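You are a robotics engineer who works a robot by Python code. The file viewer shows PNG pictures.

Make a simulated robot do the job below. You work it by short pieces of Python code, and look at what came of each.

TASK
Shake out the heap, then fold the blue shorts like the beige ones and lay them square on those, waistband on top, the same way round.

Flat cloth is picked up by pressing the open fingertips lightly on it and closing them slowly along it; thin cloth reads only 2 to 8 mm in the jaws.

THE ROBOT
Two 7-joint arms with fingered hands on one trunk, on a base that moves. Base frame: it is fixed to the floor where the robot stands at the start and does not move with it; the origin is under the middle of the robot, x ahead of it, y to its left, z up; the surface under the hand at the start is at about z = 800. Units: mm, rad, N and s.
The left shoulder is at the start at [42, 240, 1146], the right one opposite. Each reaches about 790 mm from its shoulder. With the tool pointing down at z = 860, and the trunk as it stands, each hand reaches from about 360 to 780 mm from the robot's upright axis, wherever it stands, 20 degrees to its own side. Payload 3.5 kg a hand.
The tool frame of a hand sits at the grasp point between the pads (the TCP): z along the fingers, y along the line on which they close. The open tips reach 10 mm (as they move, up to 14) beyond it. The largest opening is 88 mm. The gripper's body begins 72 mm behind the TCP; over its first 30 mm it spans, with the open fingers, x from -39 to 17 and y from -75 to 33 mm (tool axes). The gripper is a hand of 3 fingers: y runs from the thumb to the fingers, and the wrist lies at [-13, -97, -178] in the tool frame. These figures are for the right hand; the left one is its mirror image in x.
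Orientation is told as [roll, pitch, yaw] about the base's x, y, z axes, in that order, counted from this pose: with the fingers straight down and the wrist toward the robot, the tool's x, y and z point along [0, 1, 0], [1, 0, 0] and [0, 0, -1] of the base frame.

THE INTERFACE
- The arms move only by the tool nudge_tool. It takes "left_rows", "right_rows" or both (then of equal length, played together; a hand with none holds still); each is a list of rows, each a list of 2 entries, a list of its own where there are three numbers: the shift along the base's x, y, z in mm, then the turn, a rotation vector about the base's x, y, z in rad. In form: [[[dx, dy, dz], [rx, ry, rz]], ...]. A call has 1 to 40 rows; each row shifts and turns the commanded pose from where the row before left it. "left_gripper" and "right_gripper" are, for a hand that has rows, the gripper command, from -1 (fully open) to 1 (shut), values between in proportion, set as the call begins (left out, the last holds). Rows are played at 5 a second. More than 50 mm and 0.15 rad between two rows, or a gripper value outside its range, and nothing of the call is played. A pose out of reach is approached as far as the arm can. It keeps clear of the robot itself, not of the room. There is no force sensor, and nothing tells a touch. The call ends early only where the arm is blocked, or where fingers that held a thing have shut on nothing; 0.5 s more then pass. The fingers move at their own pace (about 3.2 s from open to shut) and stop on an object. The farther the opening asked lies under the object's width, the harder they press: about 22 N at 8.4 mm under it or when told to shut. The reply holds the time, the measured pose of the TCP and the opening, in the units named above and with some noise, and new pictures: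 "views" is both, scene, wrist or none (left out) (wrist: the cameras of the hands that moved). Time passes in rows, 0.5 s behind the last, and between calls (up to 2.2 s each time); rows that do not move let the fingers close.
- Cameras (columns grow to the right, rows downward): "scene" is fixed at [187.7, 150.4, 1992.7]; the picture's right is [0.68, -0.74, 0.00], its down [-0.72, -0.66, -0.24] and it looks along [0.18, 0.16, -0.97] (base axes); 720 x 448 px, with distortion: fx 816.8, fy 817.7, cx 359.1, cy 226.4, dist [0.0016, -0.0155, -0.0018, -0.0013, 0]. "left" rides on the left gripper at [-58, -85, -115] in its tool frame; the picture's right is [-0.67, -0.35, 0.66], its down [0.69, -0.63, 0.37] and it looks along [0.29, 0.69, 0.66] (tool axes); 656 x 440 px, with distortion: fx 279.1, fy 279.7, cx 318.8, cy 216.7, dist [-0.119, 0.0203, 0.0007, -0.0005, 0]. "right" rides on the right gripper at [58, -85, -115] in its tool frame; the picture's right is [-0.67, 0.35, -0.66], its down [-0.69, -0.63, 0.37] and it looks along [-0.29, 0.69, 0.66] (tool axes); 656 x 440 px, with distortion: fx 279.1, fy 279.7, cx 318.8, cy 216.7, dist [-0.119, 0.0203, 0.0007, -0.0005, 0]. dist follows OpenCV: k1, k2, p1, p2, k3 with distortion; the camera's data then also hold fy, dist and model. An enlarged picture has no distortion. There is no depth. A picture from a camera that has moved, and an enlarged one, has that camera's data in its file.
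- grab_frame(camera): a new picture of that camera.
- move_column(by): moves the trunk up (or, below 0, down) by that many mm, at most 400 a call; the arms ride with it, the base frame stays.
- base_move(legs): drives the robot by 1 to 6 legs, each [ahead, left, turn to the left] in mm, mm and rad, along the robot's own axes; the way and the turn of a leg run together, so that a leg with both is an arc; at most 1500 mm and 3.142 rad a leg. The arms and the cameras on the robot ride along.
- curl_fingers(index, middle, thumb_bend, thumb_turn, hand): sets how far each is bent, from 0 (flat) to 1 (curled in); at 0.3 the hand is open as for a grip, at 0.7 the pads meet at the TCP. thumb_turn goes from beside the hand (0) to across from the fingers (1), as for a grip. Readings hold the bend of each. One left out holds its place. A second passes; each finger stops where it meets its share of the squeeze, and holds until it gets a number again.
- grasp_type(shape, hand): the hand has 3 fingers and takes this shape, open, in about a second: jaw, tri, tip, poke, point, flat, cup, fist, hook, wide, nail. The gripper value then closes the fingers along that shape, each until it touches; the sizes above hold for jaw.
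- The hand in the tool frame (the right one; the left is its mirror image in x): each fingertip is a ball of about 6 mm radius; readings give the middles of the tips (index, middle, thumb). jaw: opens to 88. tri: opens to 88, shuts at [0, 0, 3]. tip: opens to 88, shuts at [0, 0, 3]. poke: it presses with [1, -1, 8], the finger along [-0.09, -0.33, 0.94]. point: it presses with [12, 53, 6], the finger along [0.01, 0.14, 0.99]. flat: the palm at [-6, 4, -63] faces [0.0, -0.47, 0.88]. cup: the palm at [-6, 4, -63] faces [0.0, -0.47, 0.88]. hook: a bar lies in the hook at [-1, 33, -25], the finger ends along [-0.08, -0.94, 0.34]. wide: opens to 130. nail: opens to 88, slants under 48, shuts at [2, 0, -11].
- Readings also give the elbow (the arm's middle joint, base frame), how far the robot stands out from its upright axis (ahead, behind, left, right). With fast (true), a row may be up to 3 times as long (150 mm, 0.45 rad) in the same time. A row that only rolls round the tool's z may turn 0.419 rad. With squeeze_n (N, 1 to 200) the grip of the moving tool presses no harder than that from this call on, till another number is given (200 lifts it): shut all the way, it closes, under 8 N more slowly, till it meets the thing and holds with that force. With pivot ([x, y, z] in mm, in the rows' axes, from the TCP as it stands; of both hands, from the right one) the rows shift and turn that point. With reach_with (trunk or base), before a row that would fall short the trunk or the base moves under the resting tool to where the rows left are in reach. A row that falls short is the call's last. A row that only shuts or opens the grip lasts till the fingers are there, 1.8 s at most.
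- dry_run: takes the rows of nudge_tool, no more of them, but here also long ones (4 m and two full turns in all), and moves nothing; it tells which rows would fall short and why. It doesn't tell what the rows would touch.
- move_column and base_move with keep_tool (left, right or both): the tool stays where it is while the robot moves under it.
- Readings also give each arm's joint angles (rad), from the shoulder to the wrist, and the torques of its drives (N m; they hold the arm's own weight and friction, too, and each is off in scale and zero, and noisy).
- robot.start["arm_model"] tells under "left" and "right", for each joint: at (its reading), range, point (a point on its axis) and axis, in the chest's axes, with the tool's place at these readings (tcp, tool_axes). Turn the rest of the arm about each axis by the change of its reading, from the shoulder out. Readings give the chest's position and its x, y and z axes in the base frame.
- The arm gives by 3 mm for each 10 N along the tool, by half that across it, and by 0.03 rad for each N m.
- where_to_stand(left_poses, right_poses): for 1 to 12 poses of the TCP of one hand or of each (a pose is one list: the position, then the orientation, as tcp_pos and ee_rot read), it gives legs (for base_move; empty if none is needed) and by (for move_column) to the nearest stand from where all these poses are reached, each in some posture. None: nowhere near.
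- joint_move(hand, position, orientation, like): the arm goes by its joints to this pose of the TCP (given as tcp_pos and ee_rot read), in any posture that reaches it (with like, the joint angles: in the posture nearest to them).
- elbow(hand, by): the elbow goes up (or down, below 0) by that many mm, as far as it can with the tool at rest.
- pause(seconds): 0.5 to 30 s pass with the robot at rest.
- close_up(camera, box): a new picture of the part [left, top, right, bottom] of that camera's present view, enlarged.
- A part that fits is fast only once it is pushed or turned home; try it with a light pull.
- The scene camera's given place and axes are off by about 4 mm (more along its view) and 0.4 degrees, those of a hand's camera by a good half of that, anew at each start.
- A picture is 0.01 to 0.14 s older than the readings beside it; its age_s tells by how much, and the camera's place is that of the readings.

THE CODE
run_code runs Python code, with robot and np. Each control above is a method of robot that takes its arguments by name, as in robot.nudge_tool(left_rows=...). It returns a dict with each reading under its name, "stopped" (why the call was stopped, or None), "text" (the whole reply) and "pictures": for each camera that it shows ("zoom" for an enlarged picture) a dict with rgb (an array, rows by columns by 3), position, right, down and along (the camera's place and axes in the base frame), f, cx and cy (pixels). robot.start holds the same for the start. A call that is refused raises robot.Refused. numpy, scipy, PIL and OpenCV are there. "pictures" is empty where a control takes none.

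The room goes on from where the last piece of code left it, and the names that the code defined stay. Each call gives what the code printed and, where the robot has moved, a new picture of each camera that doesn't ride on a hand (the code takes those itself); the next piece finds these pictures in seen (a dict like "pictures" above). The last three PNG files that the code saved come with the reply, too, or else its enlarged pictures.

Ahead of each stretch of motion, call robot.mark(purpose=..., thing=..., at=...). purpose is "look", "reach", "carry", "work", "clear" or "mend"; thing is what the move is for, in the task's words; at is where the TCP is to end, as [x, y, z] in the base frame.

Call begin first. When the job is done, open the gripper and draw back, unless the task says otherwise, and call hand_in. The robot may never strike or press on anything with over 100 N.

Request:
begin()

```text
The code runs in /workdir/runs/start0.
time_s: 0.0
left_tcp_pos: [305.9, 420.8, 1061.3]
left_ee_rot: [0.0, 0.0, -0.002]
left_width: 87.8
left_shape: jaw
left_bend: [0.3, 0.3, 0.3, 0.97]
left_fingertips: [[-5.1, 48.8, 2.1], [8.9, 50.4, 2.6], [0.2, -50.1, 1.2]]
left_joint angles: [-0.552, 1.285, 1.161, 2.389, 2.054, -1.733, 0.99]
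left_joint torques: [0.01, 7.57, 4.32, -0.78, -0.21, 0.24, -0.02]
left_elbow: [-29.0, 531.0, 1111.0]
right_tcp_pos: [477.3, 34.6, 1047.7]
right_ee_rot: [0.002, 0.002, 0.0]
right_width: 87.8
right_shape: jaw
right_bend: [0.3, 0.3, 0.3, 0.97]
right_fingertips: [[4.8, 48.6, 1.9], [-9.2, 49.7, 2.4], [0.4, -50.0, 1.1]]
right_joint angles: [2.297, 0.62, -1.798, 1.85, -2.096, 1.342, -1.747]
right_joint torques: [11.41, 5.41, 4.43, -3.12, -0.37, -0.1, -0.03]
right_elbow: [322.0, -239.0, 1340.0]
trunk travel left (down, up): [-224.0, 231.0]
robot x, y, heading: [-3.9, 1.0, -0.002]
stands out: [540.0, 230.0, 600.0, 300.0]
chest position: [15.1, 2.0, 1146.5]
chest axes: [[0.9896, -0.0002, -0.1435], [0.0, 1.0, -0.0017], [0.1435, 0.0017, 0.9896]]
at 0 s; pictures: scene
```

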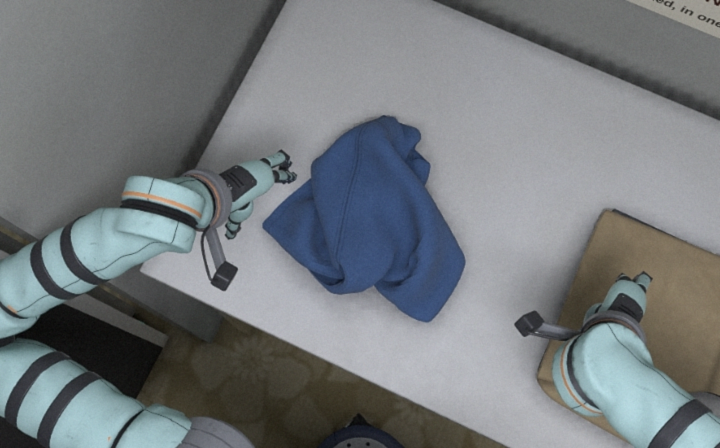

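```python
import numpy as np, cv2
from PIL import Image
print(robot.start.keys())
print(robot.start['text'])
print(robot.start['arm_model'])
for c in ['scene','left','right']:
    r=robot.grab_frame(camera=c)
    p=r['pictures'][c]
    print(c,{k:v for k,v in p.items() if k!='rgb'})
    im=Image.fromarray(p['rgb']); im=im.resize((im.width*2,im.height*2),Image.LANCZOS); im.save(f'{c}0.png')
```

```text
dict_keys(['stopped', 'text', 'time_s', 'left_tcp_pos', 'left_ee_rot', 'left_width', 'left_shape', 'left_bend', 'left_fingertips', 'left_joint angles', 'left_joint torques', 'left_elbow', 'right_tcp_pos', 'right_ee_rot', 'right_width', 'right_shape', 'right_bend', 'right_fingertips', 'right_joint angles', 'right_joint torques', 'right_elbow', 'trunk travel left (down, up)', 'robot x, y, heading', 'stands out', 'chest position', 'chest axes', 'pictures', 'arm_model'])
time_s: 0.0
left_tcp_pos: [305.9, 420.8, 1061.3]
left_ee_rot: [0.0, 0.0, -0.002]
left_width: 87.8
left_shape: jaw
left_bend: [0.3, 0.3, 0.3, 0.97]
left_fingertips: [[-5.1, 48.8, 2.1], [8.9, 50.4, 2.6], [0.2, -50.1, 1.2]]
left_joint angles: [-0.552, 1.285, 1.161, 2.389, 2.054, -1.733, 0.99]
left_joint torques: [0.01, 7.57, 4.32, -0.78, -0.21, 0.24, -0.02]
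left_elbow: [-29.0, 531.0, 1111.0]
right_tcp_pos: [477.3, 34.6, 1047.7]
right_ee_rot: [0.002, 0.002, 0.0]
right_width: 87.8
right_shape: jaw
right_bend: [0.3, 0.3, 0.3, 0.97]
right_fingertips: [[4.8, 48.6, 1.9], [-9.2, 49.7, 2.4], [0.4, -50.0, 1.1]]
right_joint angles: [2.297, 0.62, -1.798, 1.85, -2.096, 1.342, -1.747]
right_joint torques: [11.41, 5.41, 4.43, -3.12, -0.37, -0.1, -0.03]
right_elbow: [322.0, -239.0, 1340.0]
trunk travel left (down, up): [-224.0, 231.0]
robot x, y, heading: [-3.9, 1.0, -0.002]
stands out: [540.0, 230.0, 600.0, 300.0]
chest position: [15.1, 2.0, 1146.5]
chest axes: [[0.9896, -0.0002, -0.1435], [0.0, 1.0, -0.0017], [0.1435, 0.0017, 0.9896]]
{'left': {'at': [-0.551, 1.28369, 1.16064, 2.38901, 2.05478, -1.73346, 0.98943], 'range': [[-1.15192, 2.96706], [-0.40143, 2.56563], [-2.56563, 2.56563], [0.03491, 2.51327], [-2.86234, 2.86234], [-2.86234, 2.86234], [-3.00197, 3.00197]], 'point': [[37.4, 171.1, 1.2], [27.0, 237.6, 4.1], [0.8, 322.0, -14.3], [-38.9, 529.4, -40.7], [36.4, 515.0, 16.9], [175.6, 429.3, 122.2], [214.8, 429.4, 83.6]], 'axis': [[0.0008, -0.9548, -0.2971], [0.853, 0.1558, -0.4981], [0.2898, -0.9351, 0.2038], [0.6092, 0.016, -0.7929], [-0.7161, 0.4407, -0.5413], [-0.8648, -0.474, -0.1659], [-0.7119, -0.0021, 0.7022]], 'slides': [False, False, False, False, False, False, False], 'tcp': [297.4, 417.2, -39.7], 'tool_axes': [[0.001, 1.0, 0.004], [0.9893, -0.0016, 0.146], [0.146, 0.0038, -0.9893]]}, 'right': {'at': [2.29773, 0.61959, -1.79856, 1.84918, -2.09544, 1.34198, -1.74725], 'range': [[-1.15192, 2.96706], [-0.40143, 2.56563], [-2.56563, 2.56563], [0.03491, 2.51327], [-2.86234, 2.86234], [-2.86234, 2.86234], [-3.00197, 3.00197]], 'point': [[37.5, -175.0, 0.6], [52.4, -232.6, 32.2], [116.3, -243.0, 95.2], [276.5, -241.3, 235.2], [314.7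, -155.9, 214.2], [347.7, 17.4, 132.5], [386.8, 17.7, 93.8]], 'axis': [[-0.0004, -0.9558, 0.2939], [0.6661, -0.2195, -0.7129], [0.708, -0.1147, 0.6968], [-0.5959, 0.4325, 0.6766], [0.1698, 0.8914, -0.4202], [-0.2449, 0.1567, -0.9568], [0.7103, 0.0043, -0.7038]], 'slides': [False, False, False, False, False, False, False], 'tcp': [469.1, 31.1, -29.4], 'tool_axes': [[-0.0009, 1.0, 0.0052], [0.9896, 0.0001, 0.1437], [0.1437, 0.0053, -0.9896]]}}
scene {'position': array([ 187.7,  150.4, 1992.7]), 'right': array([ 0.6756, -0.7373,  0.    ]), 'down': array([-0.7155, -0.6557, -0.2412]), 'along': array([ 0.1778,  0.1629, -0.9705]), 'f': 816.8, 'cx': 359.1, 'cy': 226.4, 'fy': 817.7, 'dist': array([ 0.0016, -0.0155, -0.0018, -0.0013,  0.    ]), 'model': 'radial', 'age_s': 0.101}
left {'position': array([ 220.4,  363.6, 1176.1]), 'right': array([-0.3496, -0.6679, -0.6572]), 'down': array([-0.6287,  0.6872, -0.364 ]), 'along': array([ 0.6947,  0.2859, -0.66  ]), 'f': 279.1, 'cx': 318.8, 'cy': 216.7, 'fy': 279.7, 'dist': array([-0.119 ,  0.0203,  0.0007, -0.0005,  0.    ]), 'model': 'radial', 'age_s': 0.032}
right {'position': array([ 392.4,   92.8, 1163. ]), 'right': array([ 0.3506, -0.6724,  0.652 ]), 'down': array([-0.6301, -0.6844, -0.367 ]), 'along': array([ 0.693 , -0.2822, -0.6635]), 'f': 279.1, 'cx': 318.8, 'cy': 216.7, 'fy': 279.7, 'dist': array([-0.119 ,  0.0203,  0.0007, -0.0005,  0.    ]), 'model': 'radial', 'age_s': 0.03}
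at 0 s; pictures: scene0.png, left0.png, right0.png
```

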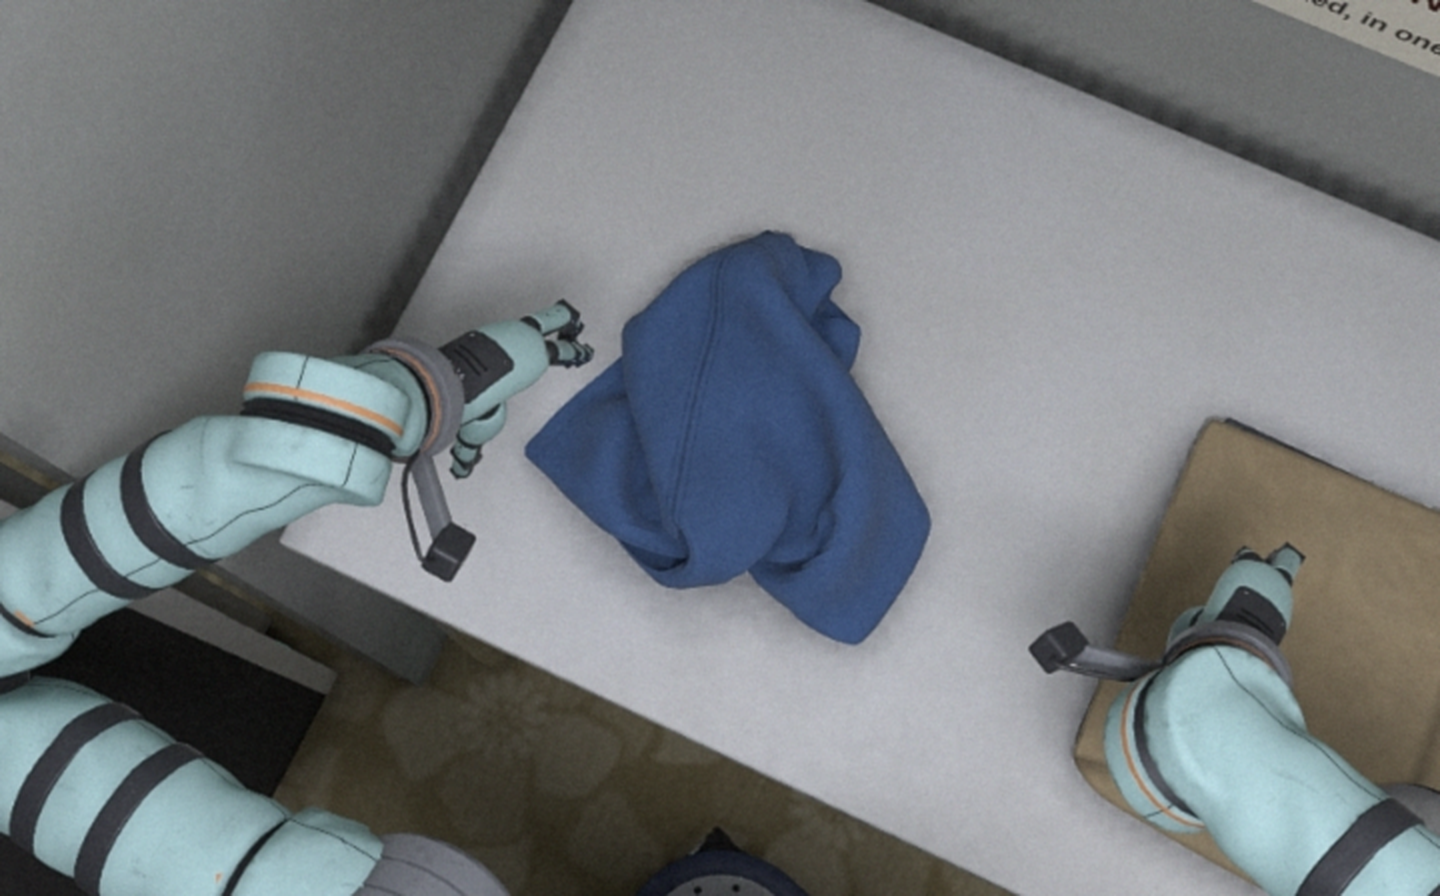

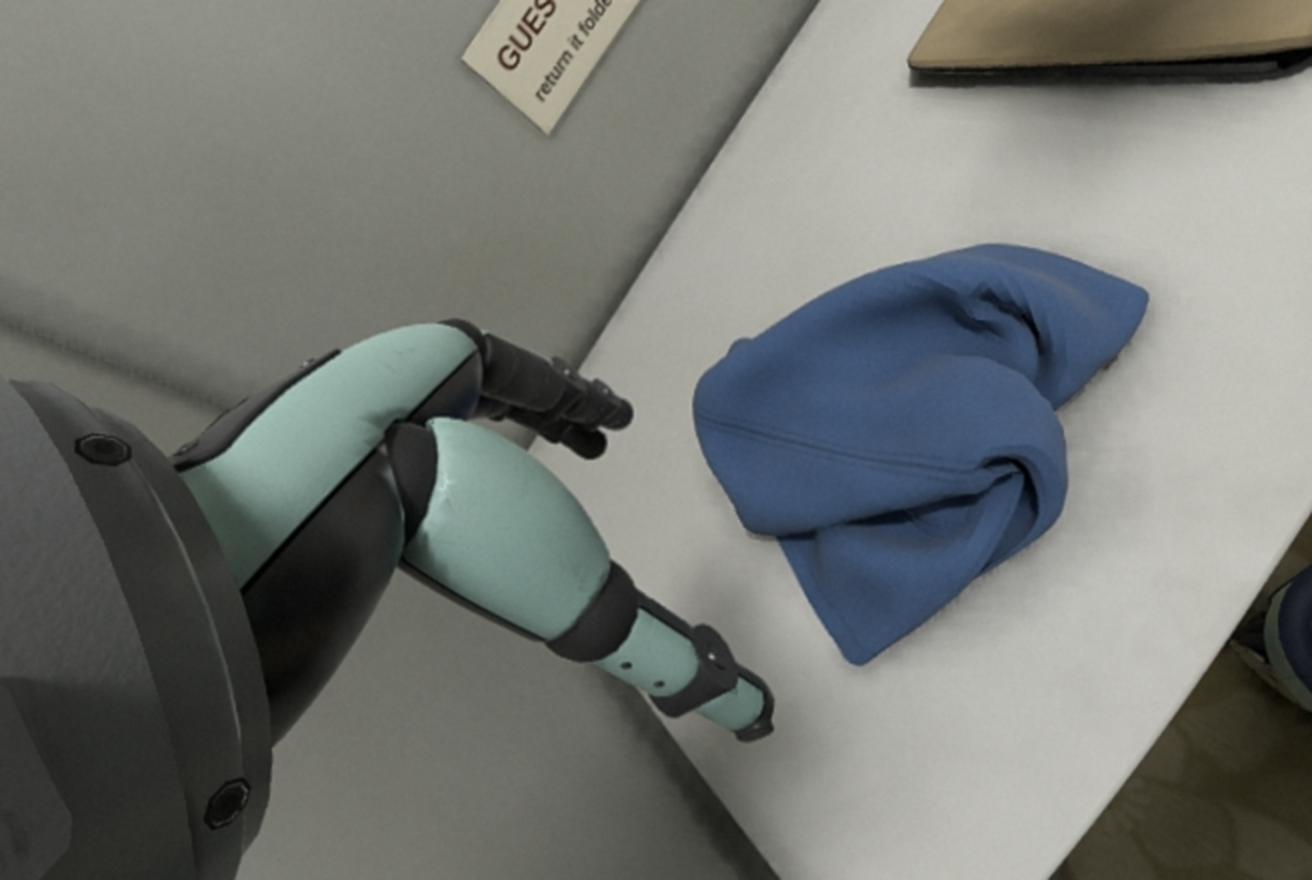

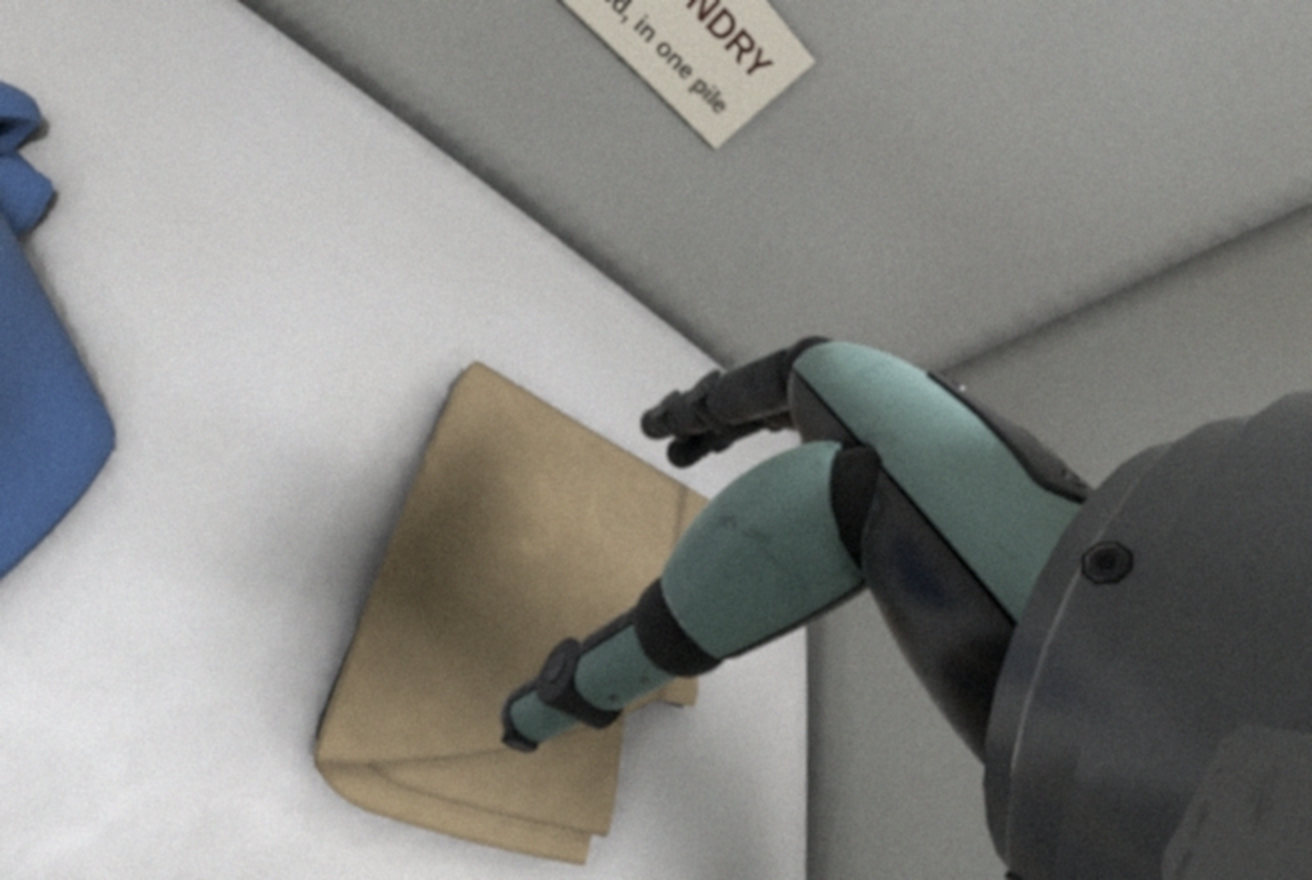

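```python
def proj(p,P):
    P=np.asarray(P,float); d=P-np.asarray(p['position'])
    z=d@p['along']; x=(d@p['right'])/z; y=(d@p['down'])/z
    D=p.get('dist',None)
    if D is not None and np.any(D):
        k1,k2,p1,p2,k3=D; r2=x*x+y*y; s=1+k1*r2+k2*r2*r2+k3*r2**3
        x,y=x*s+2*p1*x*y+p2*(r2+2*x*x), y*s+p1*(r2+2*y*y)+2*p2*x*y
    u=p['f']*x+p['cx']; v=p.get('fy',p['f'])*y+p['cy']
    bad=z<=0
    u=np.where(bad,-1e4,u); v=np.where(bad,-1e4,v)
    return np.stack([u,v],-1)
def ray(p,uv):
    K=np.array([[p['f'],0,p['cx']],[0,p.get('fy',p['f']),p['cy']],[0,0,1]])
    D=p.get('dist',None); D=np.zeros(5) if D is None else np.asarray(D,float)
    n=cv2.undistortPointsIter(np.array([[uv]],float),K,D,None,None,(cv2.TERM_CRITERIA_COUNT|cv2.TERM_CRITERIA_EPS,100,1e-10))[0,0]
    d=n[0]*np.asarray(p['right'])+n[1]*np.asarray(p['down'])+np.asarray(p['along'])
    return d/np.linalg.norm(d)
def bp(p,uv,z=800):
    d=ray(p,uv); o=np.asarray(p['position']); return o+d*(z-o[2])/d[2]
def tri(*pairs):
    A=np.zeros((3,3)); b=np.zeros(3); L=[]
    for p,uv in pairs:
        d=ray(p,uv); o=np.asarray(p['position']); M=np.eye(3)-np.outer(d,d); A+=M; b+=M@o; L.append((M,o))
    X=np.linalg.solve(A,b); return X,[round(float(np.linalg.norm(M@(X-o))),1) for M,o in L]
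P0={c:robot.grab_frame(camera=c)['pictures'][c] for c in ['scene','left','right']}
s=P0['scene']
for n,uv in dict(nearL=(140,270),near2=(505,447),farL=(432,0),far2=(719,121),left2=(287,0)).items():
    print(n,bp(s,uv))
print(tri((s,(263,225)),(P0['left'],(429,332))))
print(tri((s,(428,322)),(P0['left'],(573,147))))
print(tri((s,(606,209.5)),(P0['left'],(455,33)),(P0['right'],(238,181))))
print(tri((s,(465,260)),(P0['right'],(57,220))))
```

```text
nearL [137.38173656 545.14085276 800.        ]
near2 [308.96366105 -18.15120767 800.        ]
farL [763.014545  517.7485292 800.       ]
far2 [908.83988529  51.17932927 800.        ]
left2 [604.77160928 690.16921851 800.        ]
(array([303.87128896, 449.13937707, 855.30194855]), [4.7, 4.7])
(array([372.54582603, 181.25187029, 800.32243408]), [4.9, 4.9])
(array([672.28065174,  95.18619154, 822.73810459]), [3.7, 2.8, 2.8])
(array([472.37698228, 198.75007496, 816.57623407]), [1.5, 1.5])
at 0 s; pictures: none, as the robot has not moved
```

```python
TH=np.radians(17.0)
EU=np.array([np.cos(TH),np.sin(TH),0]); EV=np.array([-np.sin(TH),np.cos(TH),0]); EZ=np.array([0,0,1.])
def T2B(u,v,z): return u*EU+v*EV+z*EZ
def B2T(P): P=np.asarray(P,float); return np.array([P@EU,P@EV,P[2]])
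def ortho(p,z=800,ur=(200,950),vr=(-650,550),sc=1.2,grid=True,gain=1.0):
    us=np.arange(ur[1],ur[0],-1/sc); vs=np.arange(vr[1],vr[0],-1/sc)
    V,U=np.meshgrid(vs,us)
    P=U[...,None]*EU+V[...,None]*EV+z*EZ
    uv=proj(p,P).astype(np.float32)
    d=P-p['position']; ang=(d@p['along'])/np.linalg.norm(d,axis=-1); uv[ang<0.45]=-1e4
    im=cv2.remap(np.ascontiguousarray(p['rgb']),uv[...,0],uv[...,1],cv2.INTER_CUBIC)
    if gain!=1: im=np.clip(im.astype(float)*gain,0,255).astype(np.uint8)
    if grid:
        st=50 if sc>=1.8 else 100
        for u in range(int(np.ceil(ur[0]/st)*st),int(ur[1]),st):
            y=int((ur[1]-u)*sc); cv2.putText(im,str(u),(2,y-2),0,0.45,(255,255,0),1)
            for v in range(int(np.ceil(vr[0]/st)*st),int(vr[1]),st):
                x=int((vr[1]-v)*sc); cv2.drawMarker(im,(x,y),(255,255,0),cv2.MARKER_CROSS,7,1)
        for v in range(int(np.ceil(vr[0]/st)*st),int(vr[1]),st):
            x=int((vr[1]-v)*sc); cv2.putText(im,str(v),(x-12,12),0,0.45,(255,255,0),1)
    return im
def sv(im,n): Image.fromarray(im).save(n)
sv(ortho(P0['scene'],815),'o1.png'); sv(ortho(P0['right'],815),'o2.png'); sv(ortho(P0['left'],815),'o3.png')
```

```text
at 0 s; pictures: o1.png, o2.png, o3.png
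```

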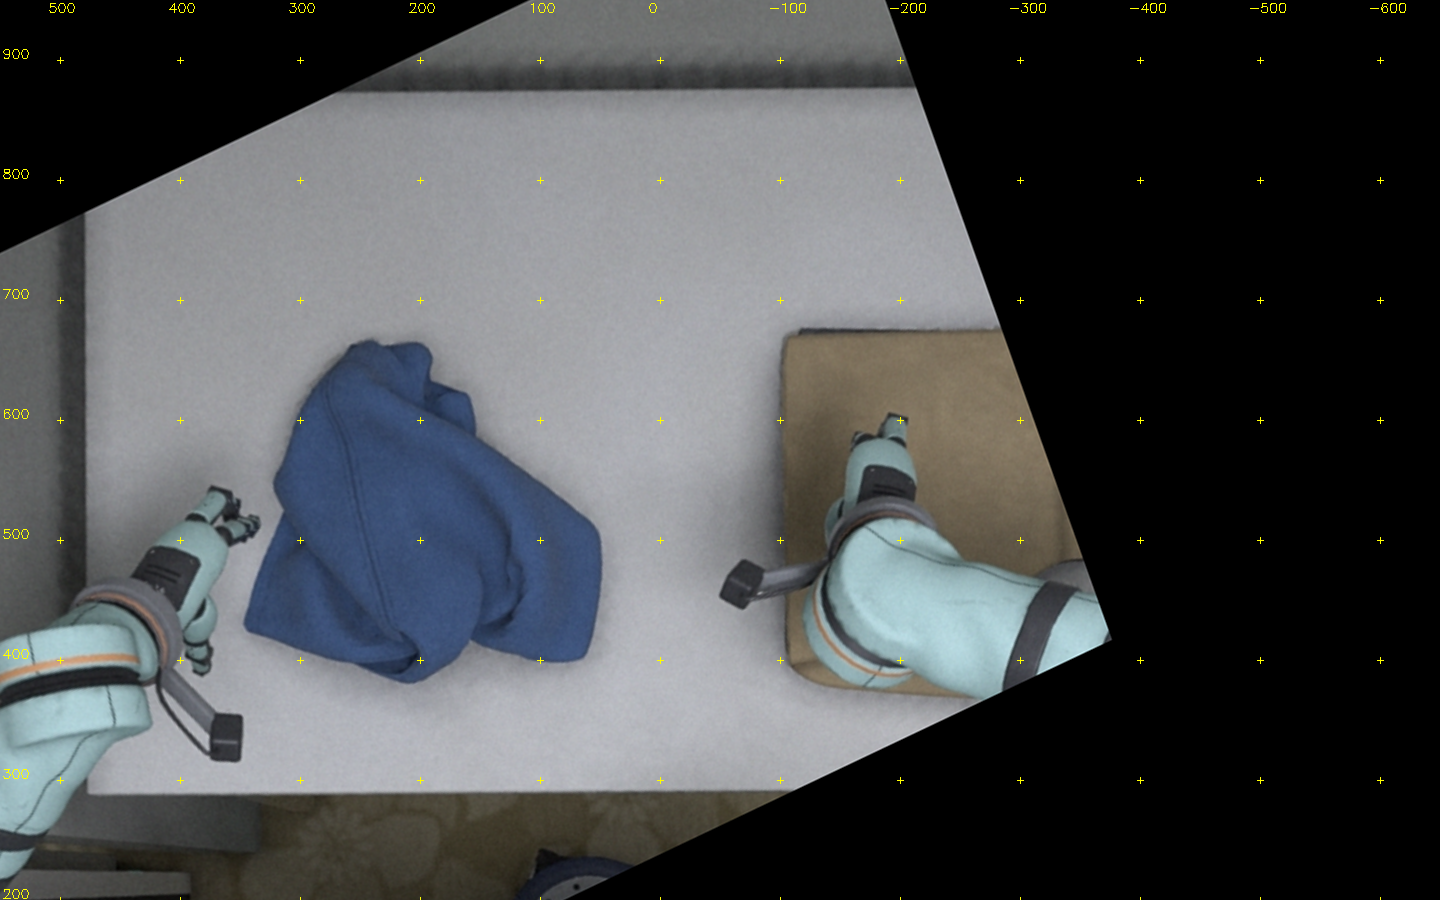

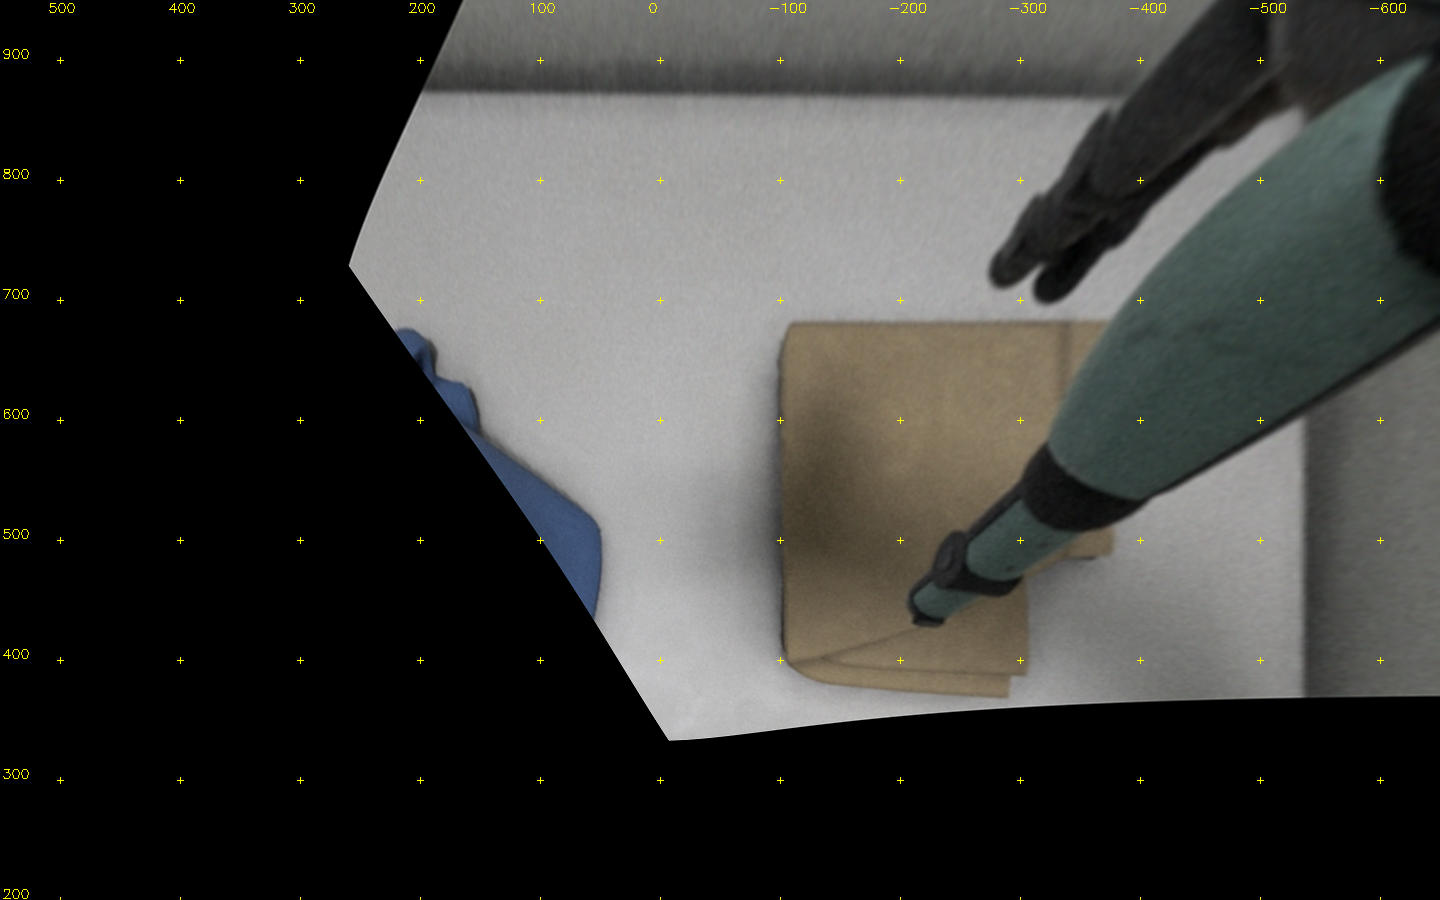

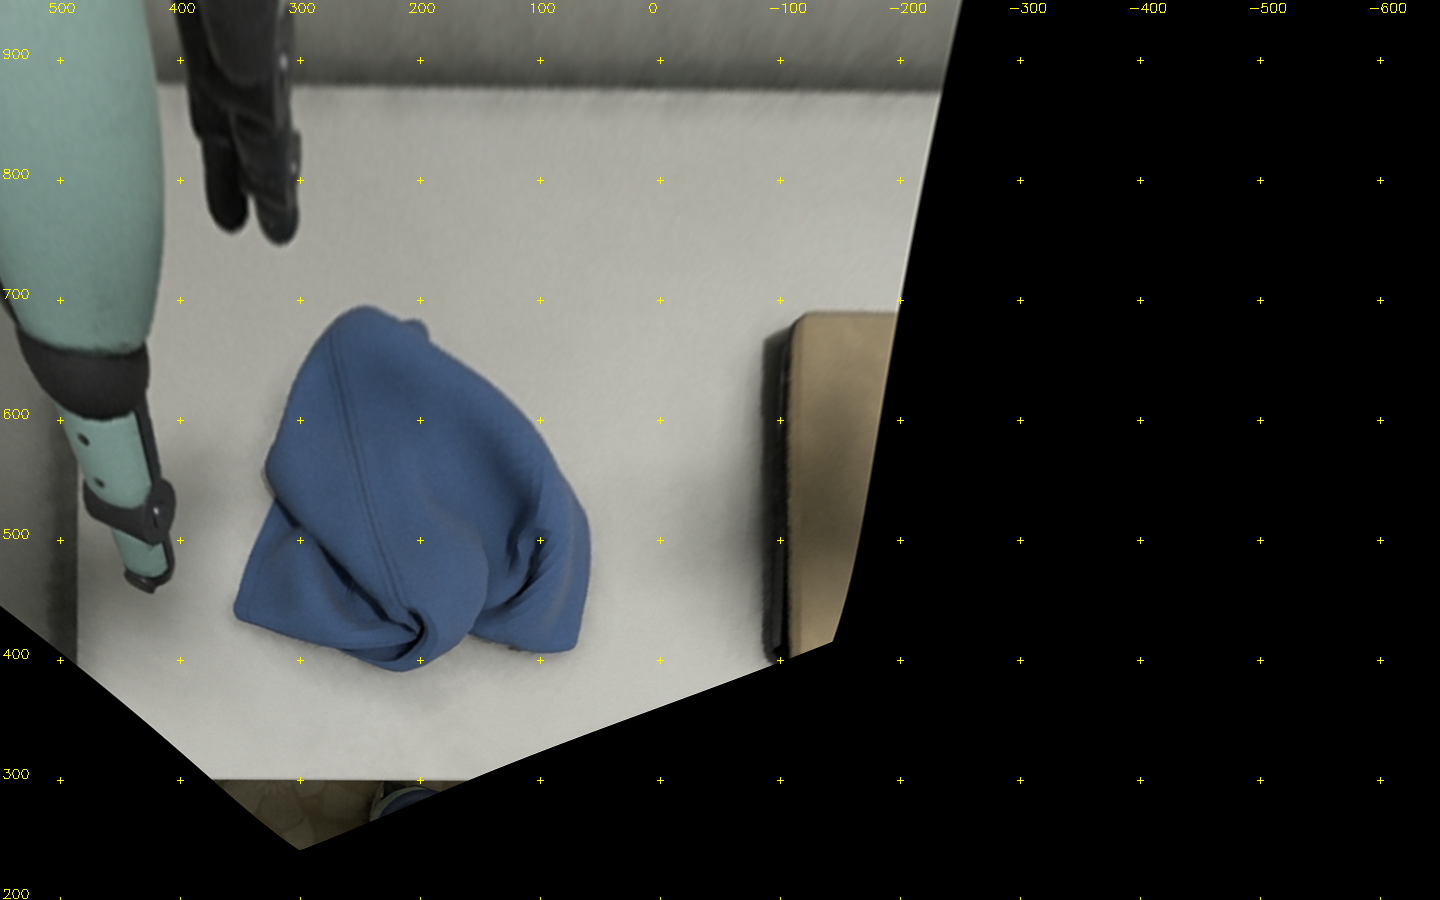

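```python
r=robot.close_up(camera='right',box=[140,165,380,440]); z1=r['pictures']['zoom']; print(z1['rgb'].shape, {k:v for k,v in z1.items() if k!='rgb'})
r=robot.close_up(camera='left',box=[440,0,656,100]); z2=r['pictures']['zoom']
r=robot.close_up(camera='scene',box=[500,190,720,448]); z3=r['pictures']['zoom']
```

```text
(444, 656, 3) {'position': array([ 392.4,   92.8, 1163. ]), 'right': array([ 0.3506, -0.6724,  0.652 ]), 'down': array([-0.6301, -0.6844, -0.367 ]), 'along': array([ 0.693 , -0.2822, -0.6635]), 'f': 402.0, 'cx': 426.3, 'cy': 78.6, 'age_s': 0.03}
at 0 s; pictures: 008_zoom.png, 009_zoom.png, 010_zoom.png
```

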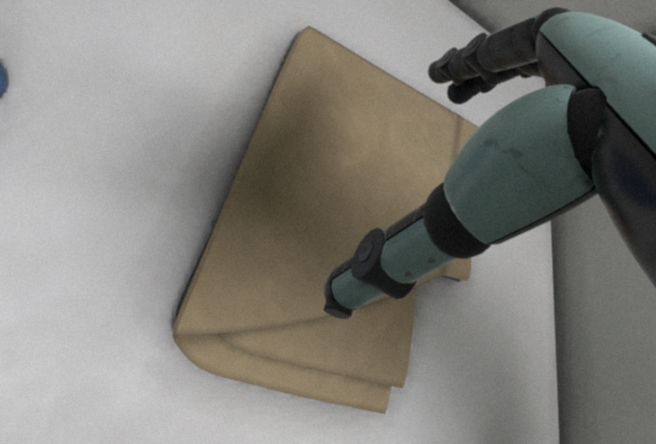

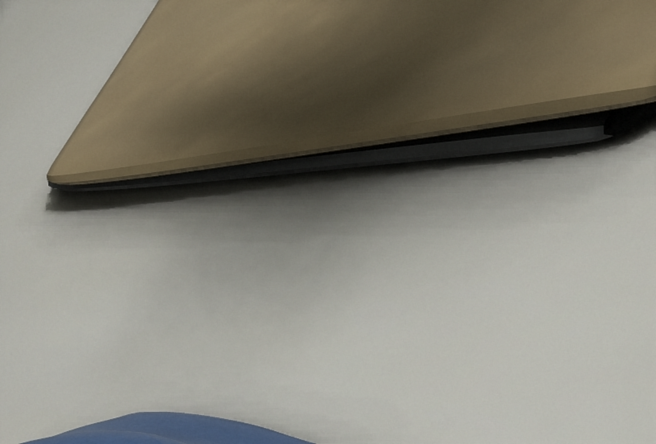

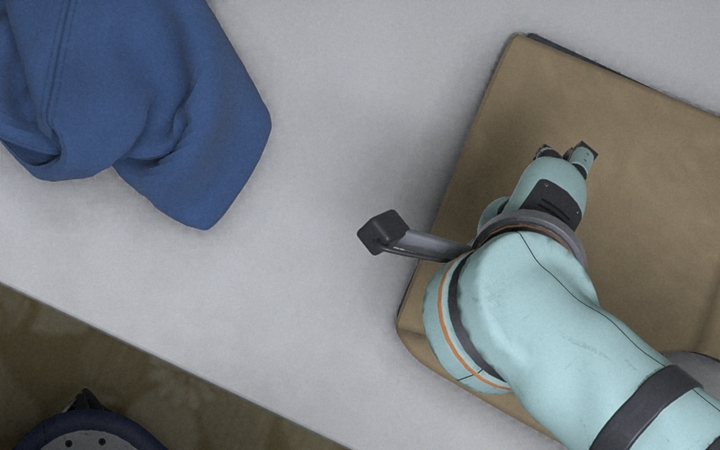

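```python
r=robot.close_up(camera='scene',box=[250,100,480,335]); z4=r['pictures']['zoom']
r=robot.close_up(camera='left',box=[335,105,585,345]); z5=r['pictures']['zoom']
r=robot.close_up(camera='right',box=[0,20,130,150]); z6=r['pictures']['zoom']
```

```text
at 0 s; pictures: 011_zoom.png, 012_zoom.png, 013_zoom.png
```

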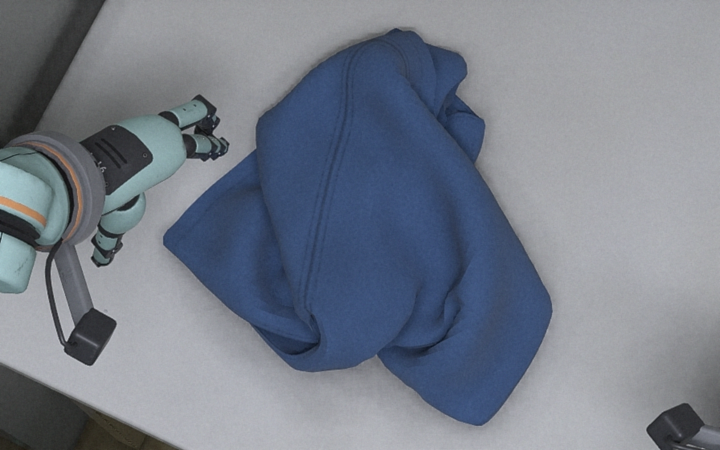

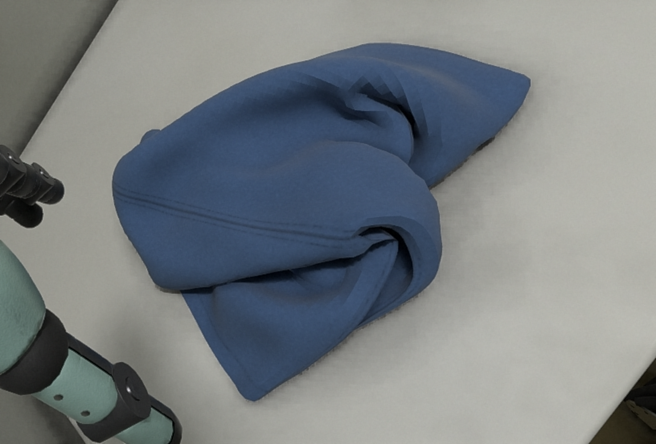

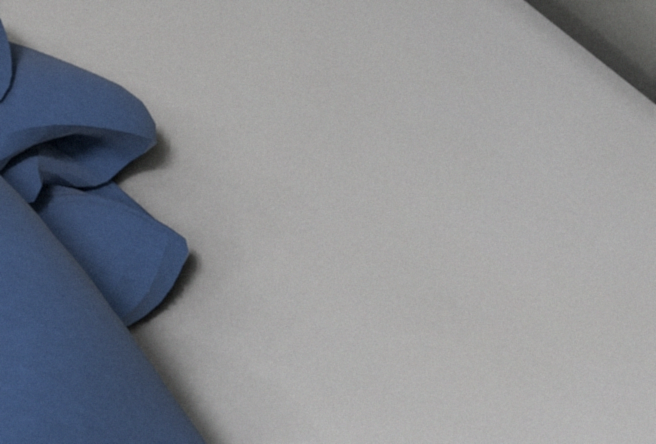

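```python
def zoom(cam,box,n=1):
    ims=[]
    for i in range(n):
        p=robot.close_up(camera=cam,box=list(map(int,box)))['pictures']['zoom']; ims.append(p['rgb'].astype(float))
    p=dict(p); p['rgb']=np.mean(ims,0).astype(np.uint8); return p
def enh(rgb,lo=25,hi=125,s=2):
    g=rgb.astype(float)
    g=np.clip((g-lo)/(hi-lo),0,1)*255
    im=g.astype(np.uint8)
    return cv2.resize(im,None,fx=s,fy=s,interpolation=cv2.INTER_CUBIC)
a=zoom('scene',[310,105,450,195],4); sv(enh(a['rgb'],20,140),'a.png')
b=zoom('scene',[255,190,400,300],4); sv(enh(b['rgb'],20,140),'b.png')
c=zoom('scene',[350,210,480,330],4); sv(enh(c['rgb'],20,140),'c.png')
```

```text
at 0 s; pictures: a.png, b.png, c.png
```

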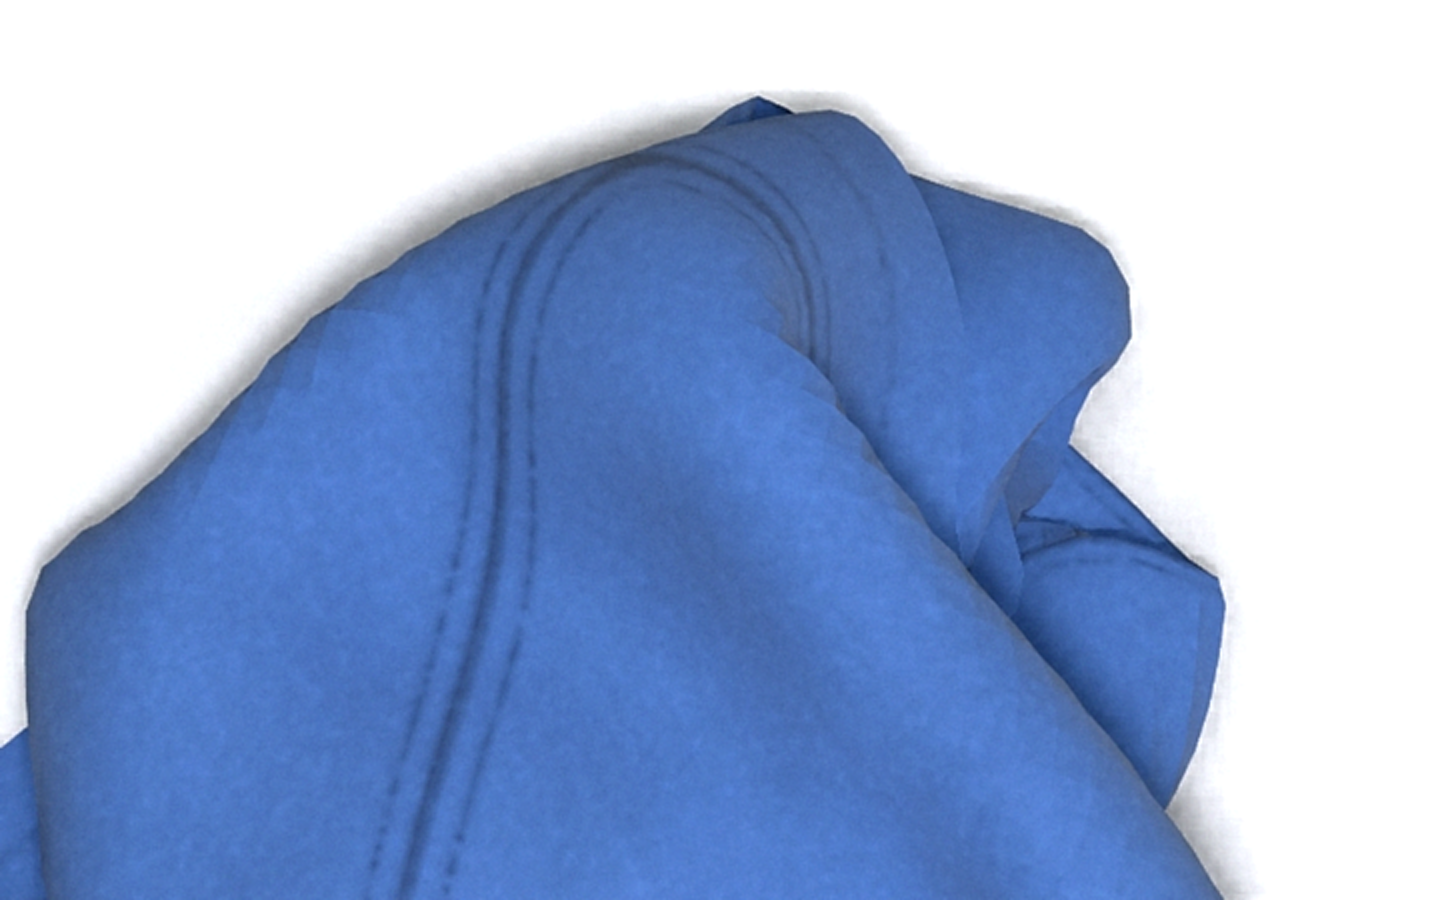

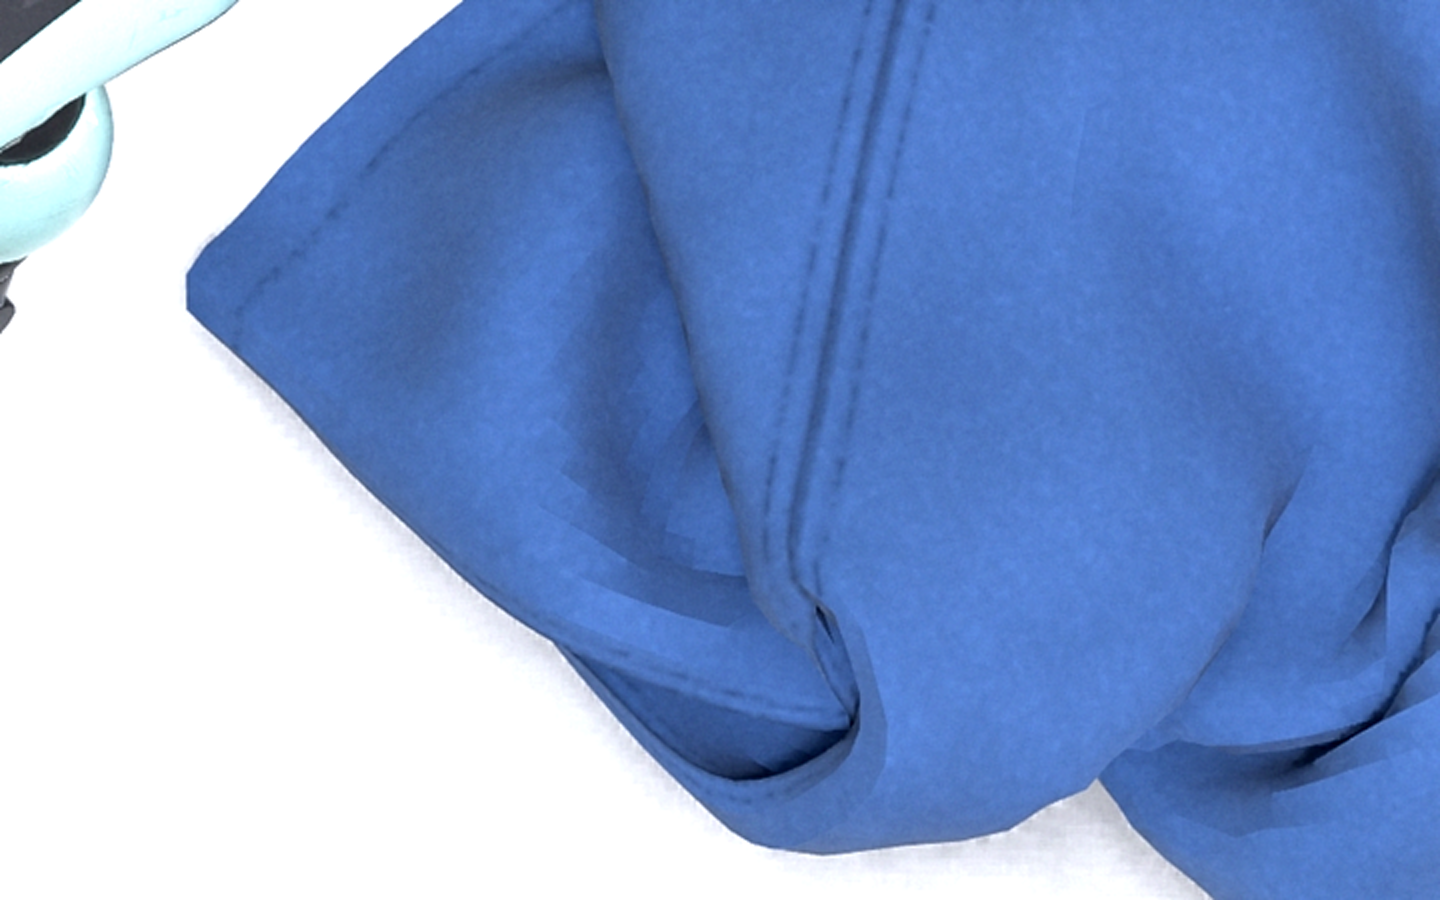

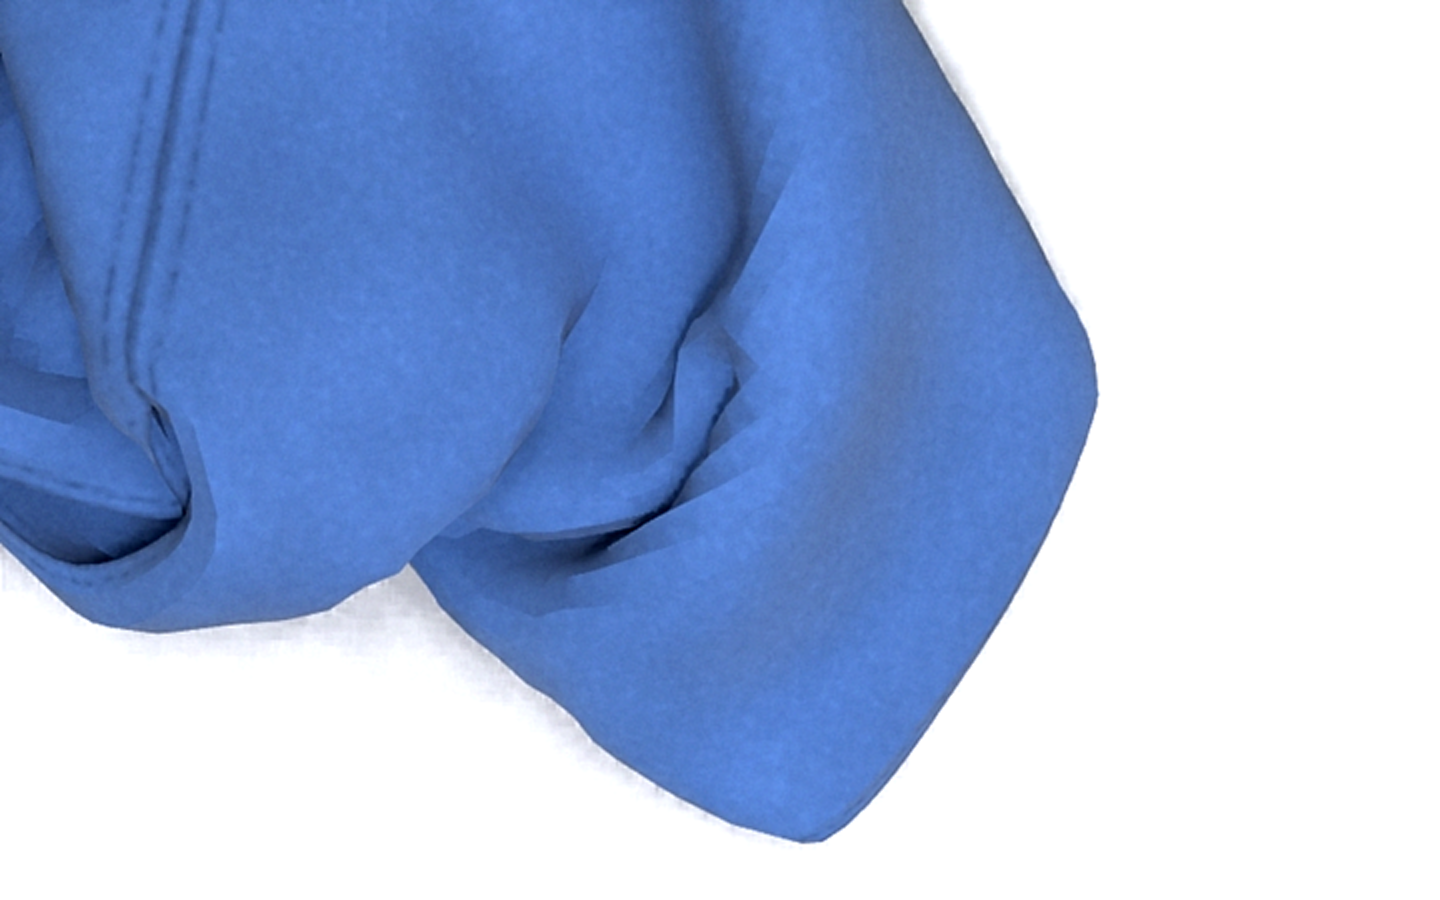

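```python
a=zoom('right',[0,30,70,125],6); sv(enh(a['rgb'],10,130),'a.png')
b=zoom('scene',[385,130,445,195],6); sv(enh(b['rgb'],20,130),'b.png')
c=zoom('right',[150,320,370,440],4); sv(enh(c['rgb'],40,170),'c.png')
```

```text
at 0 s; pictures: a.png, b.png, c.png
```

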